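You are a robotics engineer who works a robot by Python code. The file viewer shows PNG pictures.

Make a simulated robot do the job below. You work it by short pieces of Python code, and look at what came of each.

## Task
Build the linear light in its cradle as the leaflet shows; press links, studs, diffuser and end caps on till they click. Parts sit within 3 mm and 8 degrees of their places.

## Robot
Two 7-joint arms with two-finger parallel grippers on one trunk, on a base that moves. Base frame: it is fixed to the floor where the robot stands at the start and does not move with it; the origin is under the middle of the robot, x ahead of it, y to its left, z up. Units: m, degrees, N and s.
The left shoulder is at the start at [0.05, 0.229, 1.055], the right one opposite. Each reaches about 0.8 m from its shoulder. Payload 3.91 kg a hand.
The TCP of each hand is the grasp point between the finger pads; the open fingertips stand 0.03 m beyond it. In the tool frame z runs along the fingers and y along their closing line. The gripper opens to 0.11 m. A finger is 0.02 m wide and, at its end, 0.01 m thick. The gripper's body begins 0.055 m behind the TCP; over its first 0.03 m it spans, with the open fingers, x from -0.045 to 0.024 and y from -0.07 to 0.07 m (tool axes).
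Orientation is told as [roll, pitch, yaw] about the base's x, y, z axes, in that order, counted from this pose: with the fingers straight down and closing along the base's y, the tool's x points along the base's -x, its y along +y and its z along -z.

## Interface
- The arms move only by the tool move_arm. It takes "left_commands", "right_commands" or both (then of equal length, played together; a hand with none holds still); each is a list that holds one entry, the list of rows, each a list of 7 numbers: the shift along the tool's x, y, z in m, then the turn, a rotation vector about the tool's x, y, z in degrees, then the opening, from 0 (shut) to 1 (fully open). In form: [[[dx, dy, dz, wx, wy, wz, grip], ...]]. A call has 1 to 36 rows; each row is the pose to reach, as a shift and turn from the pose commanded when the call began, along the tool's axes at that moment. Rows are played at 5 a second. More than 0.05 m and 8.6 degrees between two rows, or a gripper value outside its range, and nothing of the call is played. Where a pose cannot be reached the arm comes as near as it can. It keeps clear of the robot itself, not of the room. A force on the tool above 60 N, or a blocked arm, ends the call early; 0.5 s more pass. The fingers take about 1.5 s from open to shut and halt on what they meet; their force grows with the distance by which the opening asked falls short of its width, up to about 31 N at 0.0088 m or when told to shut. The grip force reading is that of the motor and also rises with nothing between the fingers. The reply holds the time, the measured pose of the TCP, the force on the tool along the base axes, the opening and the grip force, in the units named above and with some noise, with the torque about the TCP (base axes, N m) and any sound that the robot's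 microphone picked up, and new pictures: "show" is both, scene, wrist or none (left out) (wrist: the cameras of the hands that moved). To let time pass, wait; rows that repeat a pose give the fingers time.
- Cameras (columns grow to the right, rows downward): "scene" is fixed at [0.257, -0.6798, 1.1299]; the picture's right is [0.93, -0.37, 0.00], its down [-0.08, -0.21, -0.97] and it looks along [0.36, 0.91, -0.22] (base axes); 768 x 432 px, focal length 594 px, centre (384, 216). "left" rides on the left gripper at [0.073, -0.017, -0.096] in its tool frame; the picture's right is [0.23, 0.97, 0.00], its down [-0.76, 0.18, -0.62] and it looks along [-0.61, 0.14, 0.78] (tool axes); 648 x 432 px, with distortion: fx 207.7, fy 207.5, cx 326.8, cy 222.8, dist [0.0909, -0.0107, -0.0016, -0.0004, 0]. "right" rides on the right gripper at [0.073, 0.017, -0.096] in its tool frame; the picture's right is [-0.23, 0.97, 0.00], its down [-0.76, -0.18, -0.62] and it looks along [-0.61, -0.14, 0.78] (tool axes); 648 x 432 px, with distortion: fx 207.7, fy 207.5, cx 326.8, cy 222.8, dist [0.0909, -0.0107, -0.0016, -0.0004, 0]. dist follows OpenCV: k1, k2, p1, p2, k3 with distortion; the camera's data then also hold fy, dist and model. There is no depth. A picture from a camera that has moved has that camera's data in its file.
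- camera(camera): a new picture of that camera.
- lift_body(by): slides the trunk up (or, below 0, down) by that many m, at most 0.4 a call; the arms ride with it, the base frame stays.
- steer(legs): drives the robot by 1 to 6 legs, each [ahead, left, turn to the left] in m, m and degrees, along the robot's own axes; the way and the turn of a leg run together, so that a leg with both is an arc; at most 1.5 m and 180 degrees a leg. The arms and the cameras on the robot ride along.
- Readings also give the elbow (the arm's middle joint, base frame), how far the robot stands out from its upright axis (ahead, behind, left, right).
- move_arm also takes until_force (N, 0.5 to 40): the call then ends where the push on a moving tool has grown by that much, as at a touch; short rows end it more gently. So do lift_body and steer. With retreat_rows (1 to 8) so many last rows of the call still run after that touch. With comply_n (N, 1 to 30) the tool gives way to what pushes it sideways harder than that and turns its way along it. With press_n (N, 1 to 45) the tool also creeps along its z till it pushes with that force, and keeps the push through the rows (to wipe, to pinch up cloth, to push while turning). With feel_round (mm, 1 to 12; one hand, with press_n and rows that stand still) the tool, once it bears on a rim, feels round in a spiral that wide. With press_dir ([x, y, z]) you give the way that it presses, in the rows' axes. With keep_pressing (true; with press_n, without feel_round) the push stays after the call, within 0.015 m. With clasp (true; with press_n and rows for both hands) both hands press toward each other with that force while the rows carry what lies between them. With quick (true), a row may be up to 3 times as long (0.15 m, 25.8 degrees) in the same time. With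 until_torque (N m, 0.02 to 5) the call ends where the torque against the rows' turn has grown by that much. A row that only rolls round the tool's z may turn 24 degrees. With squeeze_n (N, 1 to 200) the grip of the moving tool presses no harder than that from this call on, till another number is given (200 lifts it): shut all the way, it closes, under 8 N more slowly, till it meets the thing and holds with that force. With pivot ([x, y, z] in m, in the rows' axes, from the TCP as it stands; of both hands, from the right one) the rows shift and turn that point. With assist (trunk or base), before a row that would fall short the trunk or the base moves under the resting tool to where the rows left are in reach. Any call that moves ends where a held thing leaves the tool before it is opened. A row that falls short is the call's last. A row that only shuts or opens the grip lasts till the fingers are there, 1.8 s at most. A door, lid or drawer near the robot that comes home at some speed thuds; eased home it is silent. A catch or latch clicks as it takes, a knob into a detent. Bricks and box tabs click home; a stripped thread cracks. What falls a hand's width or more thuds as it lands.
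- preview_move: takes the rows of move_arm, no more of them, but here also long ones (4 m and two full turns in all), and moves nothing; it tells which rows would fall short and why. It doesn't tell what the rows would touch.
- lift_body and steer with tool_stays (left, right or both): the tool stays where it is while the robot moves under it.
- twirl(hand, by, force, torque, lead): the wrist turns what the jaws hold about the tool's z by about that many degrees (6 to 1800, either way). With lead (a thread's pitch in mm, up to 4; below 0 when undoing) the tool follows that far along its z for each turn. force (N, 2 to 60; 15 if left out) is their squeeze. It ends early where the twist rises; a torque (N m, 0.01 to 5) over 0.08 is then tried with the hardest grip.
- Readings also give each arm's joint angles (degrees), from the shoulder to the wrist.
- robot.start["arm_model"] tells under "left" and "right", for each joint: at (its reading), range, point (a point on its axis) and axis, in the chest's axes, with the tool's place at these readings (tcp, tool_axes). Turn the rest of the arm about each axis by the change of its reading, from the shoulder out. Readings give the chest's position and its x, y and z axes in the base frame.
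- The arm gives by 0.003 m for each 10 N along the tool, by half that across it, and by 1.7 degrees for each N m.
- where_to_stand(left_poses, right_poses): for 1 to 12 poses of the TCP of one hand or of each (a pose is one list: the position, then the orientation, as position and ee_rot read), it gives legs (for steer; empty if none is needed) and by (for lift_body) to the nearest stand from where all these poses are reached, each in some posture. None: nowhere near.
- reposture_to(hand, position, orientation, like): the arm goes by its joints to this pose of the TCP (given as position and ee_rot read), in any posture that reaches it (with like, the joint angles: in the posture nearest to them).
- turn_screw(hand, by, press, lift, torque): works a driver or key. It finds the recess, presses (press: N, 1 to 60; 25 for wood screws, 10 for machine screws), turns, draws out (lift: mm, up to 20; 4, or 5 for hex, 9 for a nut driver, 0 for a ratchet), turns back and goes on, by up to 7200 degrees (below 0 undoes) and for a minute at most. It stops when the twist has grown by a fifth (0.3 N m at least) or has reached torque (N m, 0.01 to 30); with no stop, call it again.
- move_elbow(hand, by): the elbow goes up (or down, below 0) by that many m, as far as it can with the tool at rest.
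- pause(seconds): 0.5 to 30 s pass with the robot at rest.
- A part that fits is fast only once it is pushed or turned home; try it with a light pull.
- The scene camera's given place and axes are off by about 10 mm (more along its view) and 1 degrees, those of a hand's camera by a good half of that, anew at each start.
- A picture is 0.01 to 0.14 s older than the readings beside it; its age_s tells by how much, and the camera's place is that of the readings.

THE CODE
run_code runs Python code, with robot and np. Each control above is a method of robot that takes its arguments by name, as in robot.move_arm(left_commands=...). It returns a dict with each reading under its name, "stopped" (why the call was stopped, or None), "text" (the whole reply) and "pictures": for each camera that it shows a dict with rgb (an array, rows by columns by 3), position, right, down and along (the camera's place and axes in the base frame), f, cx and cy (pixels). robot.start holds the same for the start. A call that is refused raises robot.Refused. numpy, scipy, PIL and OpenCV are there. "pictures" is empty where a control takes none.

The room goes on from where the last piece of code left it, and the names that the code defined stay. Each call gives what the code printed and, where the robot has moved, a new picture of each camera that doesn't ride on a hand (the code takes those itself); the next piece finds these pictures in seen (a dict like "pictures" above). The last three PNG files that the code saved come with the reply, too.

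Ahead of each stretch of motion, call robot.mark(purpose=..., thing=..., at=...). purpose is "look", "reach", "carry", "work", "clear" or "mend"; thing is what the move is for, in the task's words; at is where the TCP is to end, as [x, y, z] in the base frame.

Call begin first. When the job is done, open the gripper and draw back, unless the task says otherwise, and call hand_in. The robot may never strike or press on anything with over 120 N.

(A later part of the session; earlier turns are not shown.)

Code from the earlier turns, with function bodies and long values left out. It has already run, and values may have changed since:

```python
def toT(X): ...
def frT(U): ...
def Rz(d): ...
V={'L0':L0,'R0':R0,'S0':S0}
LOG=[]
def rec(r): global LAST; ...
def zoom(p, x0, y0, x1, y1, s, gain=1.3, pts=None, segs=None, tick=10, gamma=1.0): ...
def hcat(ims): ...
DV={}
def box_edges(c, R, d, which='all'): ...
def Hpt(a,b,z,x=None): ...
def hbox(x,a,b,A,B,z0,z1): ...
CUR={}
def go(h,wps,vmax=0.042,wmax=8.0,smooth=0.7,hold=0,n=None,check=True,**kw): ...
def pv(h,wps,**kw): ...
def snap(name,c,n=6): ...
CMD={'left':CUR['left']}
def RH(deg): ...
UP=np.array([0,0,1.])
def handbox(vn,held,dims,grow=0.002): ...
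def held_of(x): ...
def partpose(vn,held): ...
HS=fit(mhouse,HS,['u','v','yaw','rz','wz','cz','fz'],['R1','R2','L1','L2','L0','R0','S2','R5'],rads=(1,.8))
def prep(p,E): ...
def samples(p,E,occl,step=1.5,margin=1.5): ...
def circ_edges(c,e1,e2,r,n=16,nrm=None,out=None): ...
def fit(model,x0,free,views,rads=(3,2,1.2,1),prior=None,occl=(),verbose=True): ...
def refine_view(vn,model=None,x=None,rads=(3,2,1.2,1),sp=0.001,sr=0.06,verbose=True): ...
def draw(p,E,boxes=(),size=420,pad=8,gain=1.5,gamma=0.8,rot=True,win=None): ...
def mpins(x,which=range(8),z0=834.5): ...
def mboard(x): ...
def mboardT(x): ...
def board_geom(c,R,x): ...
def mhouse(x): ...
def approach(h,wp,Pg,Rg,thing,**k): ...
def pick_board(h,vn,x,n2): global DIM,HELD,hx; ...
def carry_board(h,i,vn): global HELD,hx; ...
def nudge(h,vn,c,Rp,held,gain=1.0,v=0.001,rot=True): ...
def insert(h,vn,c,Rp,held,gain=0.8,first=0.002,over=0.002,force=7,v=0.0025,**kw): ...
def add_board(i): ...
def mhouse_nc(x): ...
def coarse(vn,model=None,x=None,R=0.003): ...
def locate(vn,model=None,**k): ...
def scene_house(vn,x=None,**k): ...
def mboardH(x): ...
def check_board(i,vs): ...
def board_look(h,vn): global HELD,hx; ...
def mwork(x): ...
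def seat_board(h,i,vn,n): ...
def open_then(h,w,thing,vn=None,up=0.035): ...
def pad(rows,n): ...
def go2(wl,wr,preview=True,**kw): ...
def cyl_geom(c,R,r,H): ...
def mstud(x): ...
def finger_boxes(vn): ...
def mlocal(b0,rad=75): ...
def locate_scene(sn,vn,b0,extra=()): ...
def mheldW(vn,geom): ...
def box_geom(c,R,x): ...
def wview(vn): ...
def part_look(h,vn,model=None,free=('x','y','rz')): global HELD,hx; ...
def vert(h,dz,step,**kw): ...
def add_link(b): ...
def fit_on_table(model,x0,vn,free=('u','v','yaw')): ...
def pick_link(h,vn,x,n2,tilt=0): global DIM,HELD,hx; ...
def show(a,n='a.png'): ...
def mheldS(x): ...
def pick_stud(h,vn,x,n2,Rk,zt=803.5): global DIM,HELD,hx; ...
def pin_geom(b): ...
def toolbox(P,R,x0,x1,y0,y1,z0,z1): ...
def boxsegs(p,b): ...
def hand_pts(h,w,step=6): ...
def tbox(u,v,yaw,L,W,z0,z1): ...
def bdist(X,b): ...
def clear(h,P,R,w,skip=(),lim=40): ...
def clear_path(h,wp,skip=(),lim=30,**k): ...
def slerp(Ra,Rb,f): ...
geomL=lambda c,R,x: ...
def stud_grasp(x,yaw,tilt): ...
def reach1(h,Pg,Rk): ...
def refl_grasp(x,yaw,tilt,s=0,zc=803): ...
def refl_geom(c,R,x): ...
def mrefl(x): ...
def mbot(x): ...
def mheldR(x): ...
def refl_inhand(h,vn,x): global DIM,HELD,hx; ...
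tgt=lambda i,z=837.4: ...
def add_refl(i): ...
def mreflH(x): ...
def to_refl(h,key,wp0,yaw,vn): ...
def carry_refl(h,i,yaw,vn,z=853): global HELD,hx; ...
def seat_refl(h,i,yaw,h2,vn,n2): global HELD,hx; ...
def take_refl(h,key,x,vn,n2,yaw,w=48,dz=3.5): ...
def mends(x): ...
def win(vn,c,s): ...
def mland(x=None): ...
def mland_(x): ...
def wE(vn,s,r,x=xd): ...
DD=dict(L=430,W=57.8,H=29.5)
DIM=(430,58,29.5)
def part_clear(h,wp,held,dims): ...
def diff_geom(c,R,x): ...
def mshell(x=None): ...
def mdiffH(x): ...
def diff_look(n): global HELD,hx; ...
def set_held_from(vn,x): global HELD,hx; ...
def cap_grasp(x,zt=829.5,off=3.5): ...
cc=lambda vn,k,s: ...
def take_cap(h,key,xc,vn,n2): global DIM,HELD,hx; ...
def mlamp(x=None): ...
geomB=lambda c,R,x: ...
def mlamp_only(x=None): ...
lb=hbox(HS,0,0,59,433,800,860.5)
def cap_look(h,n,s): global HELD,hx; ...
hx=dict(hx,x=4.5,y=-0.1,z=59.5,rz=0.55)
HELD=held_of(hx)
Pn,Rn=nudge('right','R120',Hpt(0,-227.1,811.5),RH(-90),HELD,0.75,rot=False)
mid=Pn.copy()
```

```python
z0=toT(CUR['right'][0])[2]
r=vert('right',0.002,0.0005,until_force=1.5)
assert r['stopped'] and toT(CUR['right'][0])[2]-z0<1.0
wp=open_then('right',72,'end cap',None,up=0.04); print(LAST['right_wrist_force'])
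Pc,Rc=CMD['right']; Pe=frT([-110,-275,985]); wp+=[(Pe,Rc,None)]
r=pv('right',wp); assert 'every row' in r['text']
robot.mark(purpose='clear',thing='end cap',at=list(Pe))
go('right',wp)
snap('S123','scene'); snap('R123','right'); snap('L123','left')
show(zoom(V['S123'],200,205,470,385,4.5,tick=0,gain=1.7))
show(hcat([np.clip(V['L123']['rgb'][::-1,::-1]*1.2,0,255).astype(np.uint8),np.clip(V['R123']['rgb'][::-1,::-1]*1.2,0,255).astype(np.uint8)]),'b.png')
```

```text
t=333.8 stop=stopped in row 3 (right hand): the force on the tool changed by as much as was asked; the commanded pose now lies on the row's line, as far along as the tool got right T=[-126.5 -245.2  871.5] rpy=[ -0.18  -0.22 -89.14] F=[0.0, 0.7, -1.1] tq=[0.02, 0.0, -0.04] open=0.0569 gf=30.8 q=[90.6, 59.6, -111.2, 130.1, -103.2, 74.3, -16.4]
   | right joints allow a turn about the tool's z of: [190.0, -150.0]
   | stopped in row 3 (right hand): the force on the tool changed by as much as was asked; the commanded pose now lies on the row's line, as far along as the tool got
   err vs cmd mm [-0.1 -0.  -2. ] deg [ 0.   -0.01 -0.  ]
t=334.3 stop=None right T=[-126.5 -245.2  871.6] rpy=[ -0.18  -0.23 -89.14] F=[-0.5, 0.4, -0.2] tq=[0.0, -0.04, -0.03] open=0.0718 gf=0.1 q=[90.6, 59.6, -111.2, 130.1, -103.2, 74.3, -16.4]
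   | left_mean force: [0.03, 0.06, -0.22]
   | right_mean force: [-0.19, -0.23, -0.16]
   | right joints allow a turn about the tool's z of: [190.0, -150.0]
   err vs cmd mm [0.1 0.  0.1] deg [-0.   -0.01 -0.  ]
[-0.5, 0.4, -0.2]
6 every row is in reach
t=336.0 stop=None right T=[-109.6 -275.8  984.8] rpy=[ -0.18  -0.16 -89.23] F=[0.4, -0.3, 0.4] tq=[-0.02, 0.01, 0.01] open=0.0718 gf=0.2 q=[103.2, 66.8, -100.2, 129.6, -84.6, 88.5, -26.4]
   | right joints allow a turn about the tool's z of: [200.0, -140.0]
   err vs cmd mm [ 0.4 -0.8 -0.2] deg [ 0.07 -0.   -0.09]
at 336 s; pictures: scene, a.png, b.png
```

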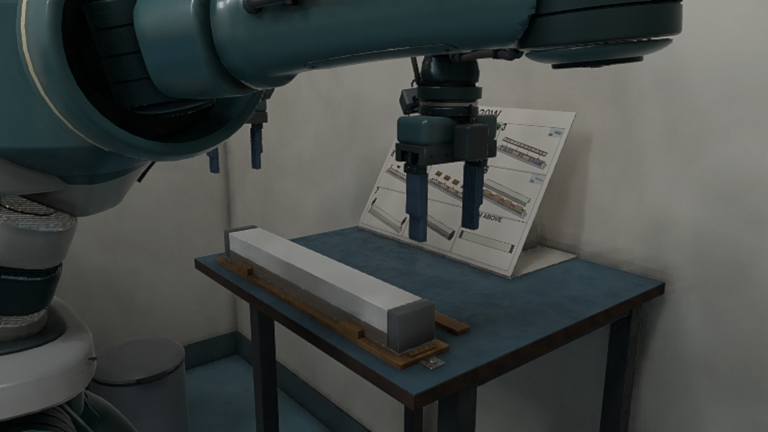

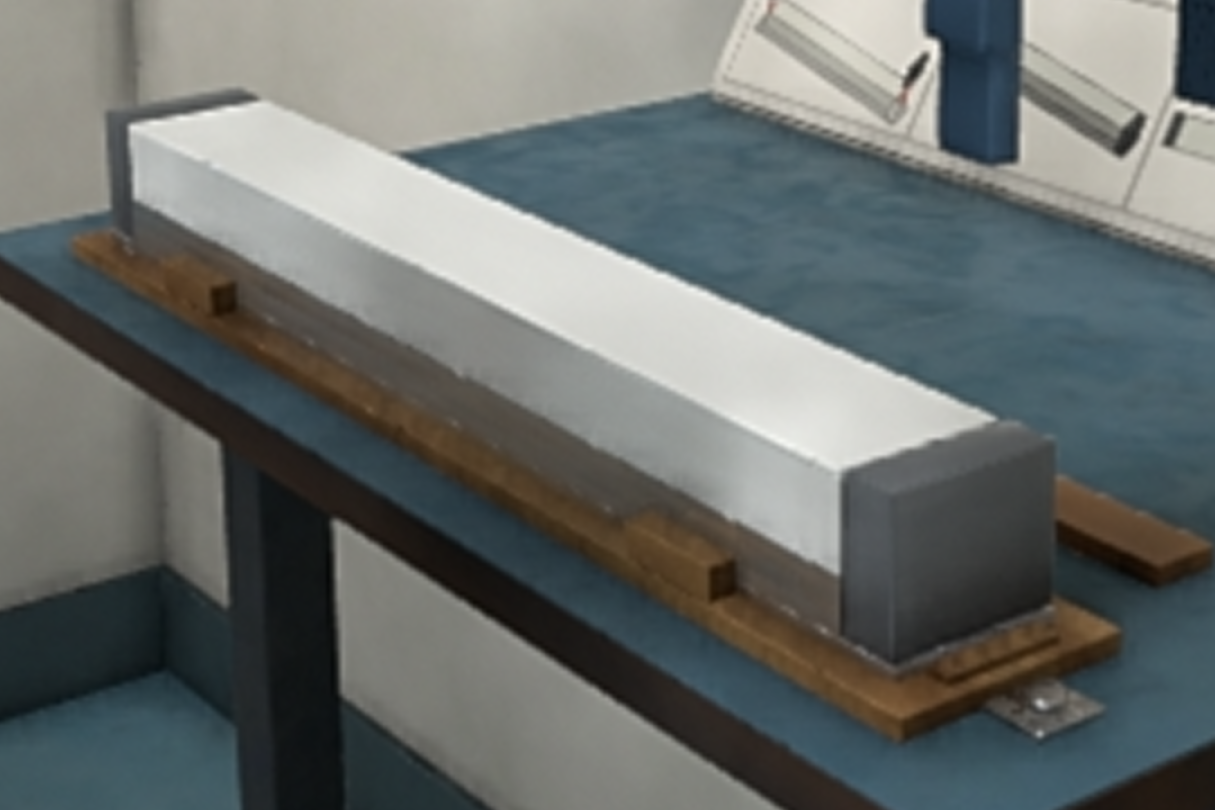

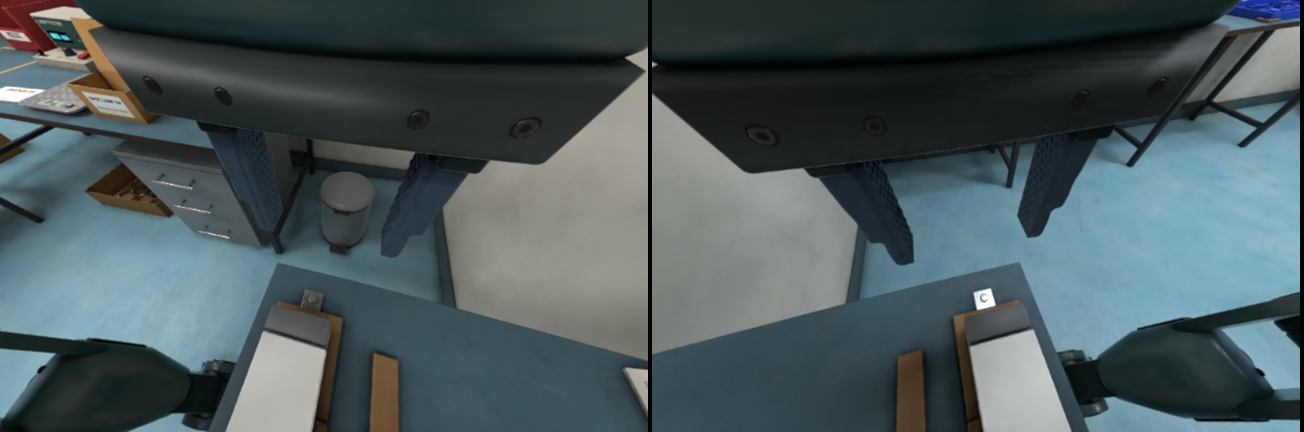

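```python
print([(l[0]['t'],l[0].get('heard')) for l in LOG if 'heard' in l[0]['text']])
for vn in ('L123','R123'): coarse(vn,mland); refine_view(vn,mland,rads=(2,1.2,1),sp=0.0015,sr=0.05)
DV['S123']=np.zeros(6); refine_view('S123',mland,rads=(1.5,1,.8),sp=0.001,sr=0.02)
def mfin(x):
    xc=dict(HS,yaw=HS['yaw']+x['yaw']); Hp=lambda a,b,z:Hpt(a+x['a'],b+x['b'],z,xc); R=Rz(17+xc['yaw'])
    E,B=diff_geom(Hp(0,0,x['dz']),R@Rz(90),DD)
    for k,s in (('l',1),('r',-1)):
        b=(Hp(x[k+'a'],s*x[k+'b'],x[k+'z']+23.9),R,np.array([57.6,19.7,47.8])/1000); E=E+box_edges(*b); B=B+[b]
    B.append(hbox(HS,0,0,58,428,806,829)); return E,B
xf=fit(mfin,dict(a=0,b=0,yaw=0,dz=829.4,la=0,lb=227,lz=811.5,ra=0,rb=227,rz=811.5),['a','b','yaw','dz','la','lb','lz','ra','rb','rz'],['S123','L123','R123'],rads=(2,1.2,1))
show(hcat([draw('L123',*mfin(xf)),draw('R123',*mfin(xf)),draw('S123',*mfin(xf),size=600)]))
```

```text
[(155.2, 'snap'), (170.1, 'snap'), (184.8, 'snap'), (204.1, 'snap'), (222.3, 'snap'), (293.9, 'snap'), (316.0, 'snap'), (332.7, 'snap')]
L123 dv mm [ 3.11 -1.85  1.89] deg [ 0.017 -0.015  0.086] sd [0.24 0.24 0.17] n 222
R123 dv mm [ 0.86 -0.89  0.14] deg [-0.025  0.005 -0.045] sd [0.24 0.24 0.19] n 226
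S123 dv mm [-0.03  0.35  0.15] deg [ 0.006  0.002 -0.002] sd [0.42 0.62 0.42] n 335
{'a': '-0.55~0.06', 'b': '1.17~0.03', 'yaw': '-0.17~0.02', 'dz': '829.07~0.05', 'la': '-0.26~0.12', 'lb': '227.05~0.05', 'lz': '811.06~0.13', 'ra': '0.53~0.12', 'rb': '227.08~0.05', 'rz': '812.11~0.07'} n 846 rms 0.19
at 336 s; pictures: a.png
```

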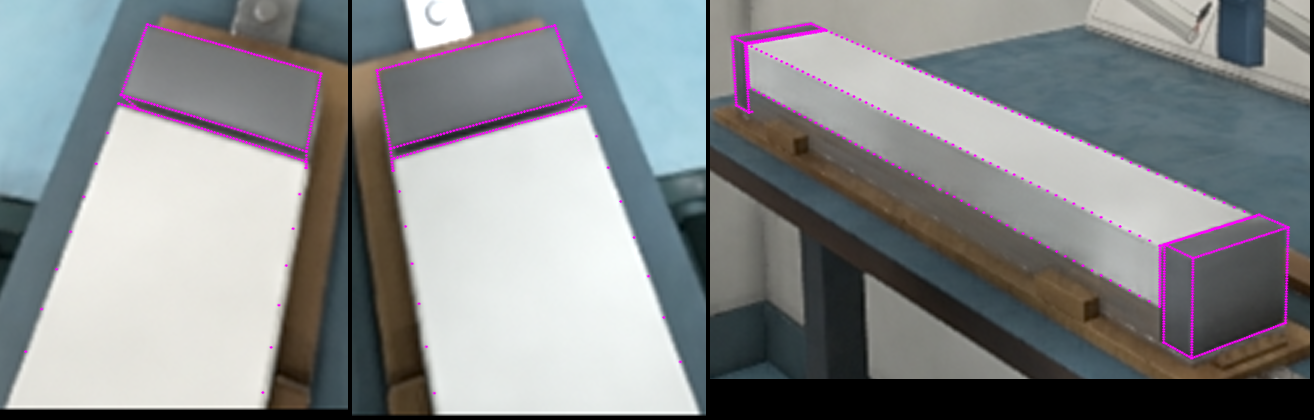

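Request:
hand_in()

```text
Handed in.
```

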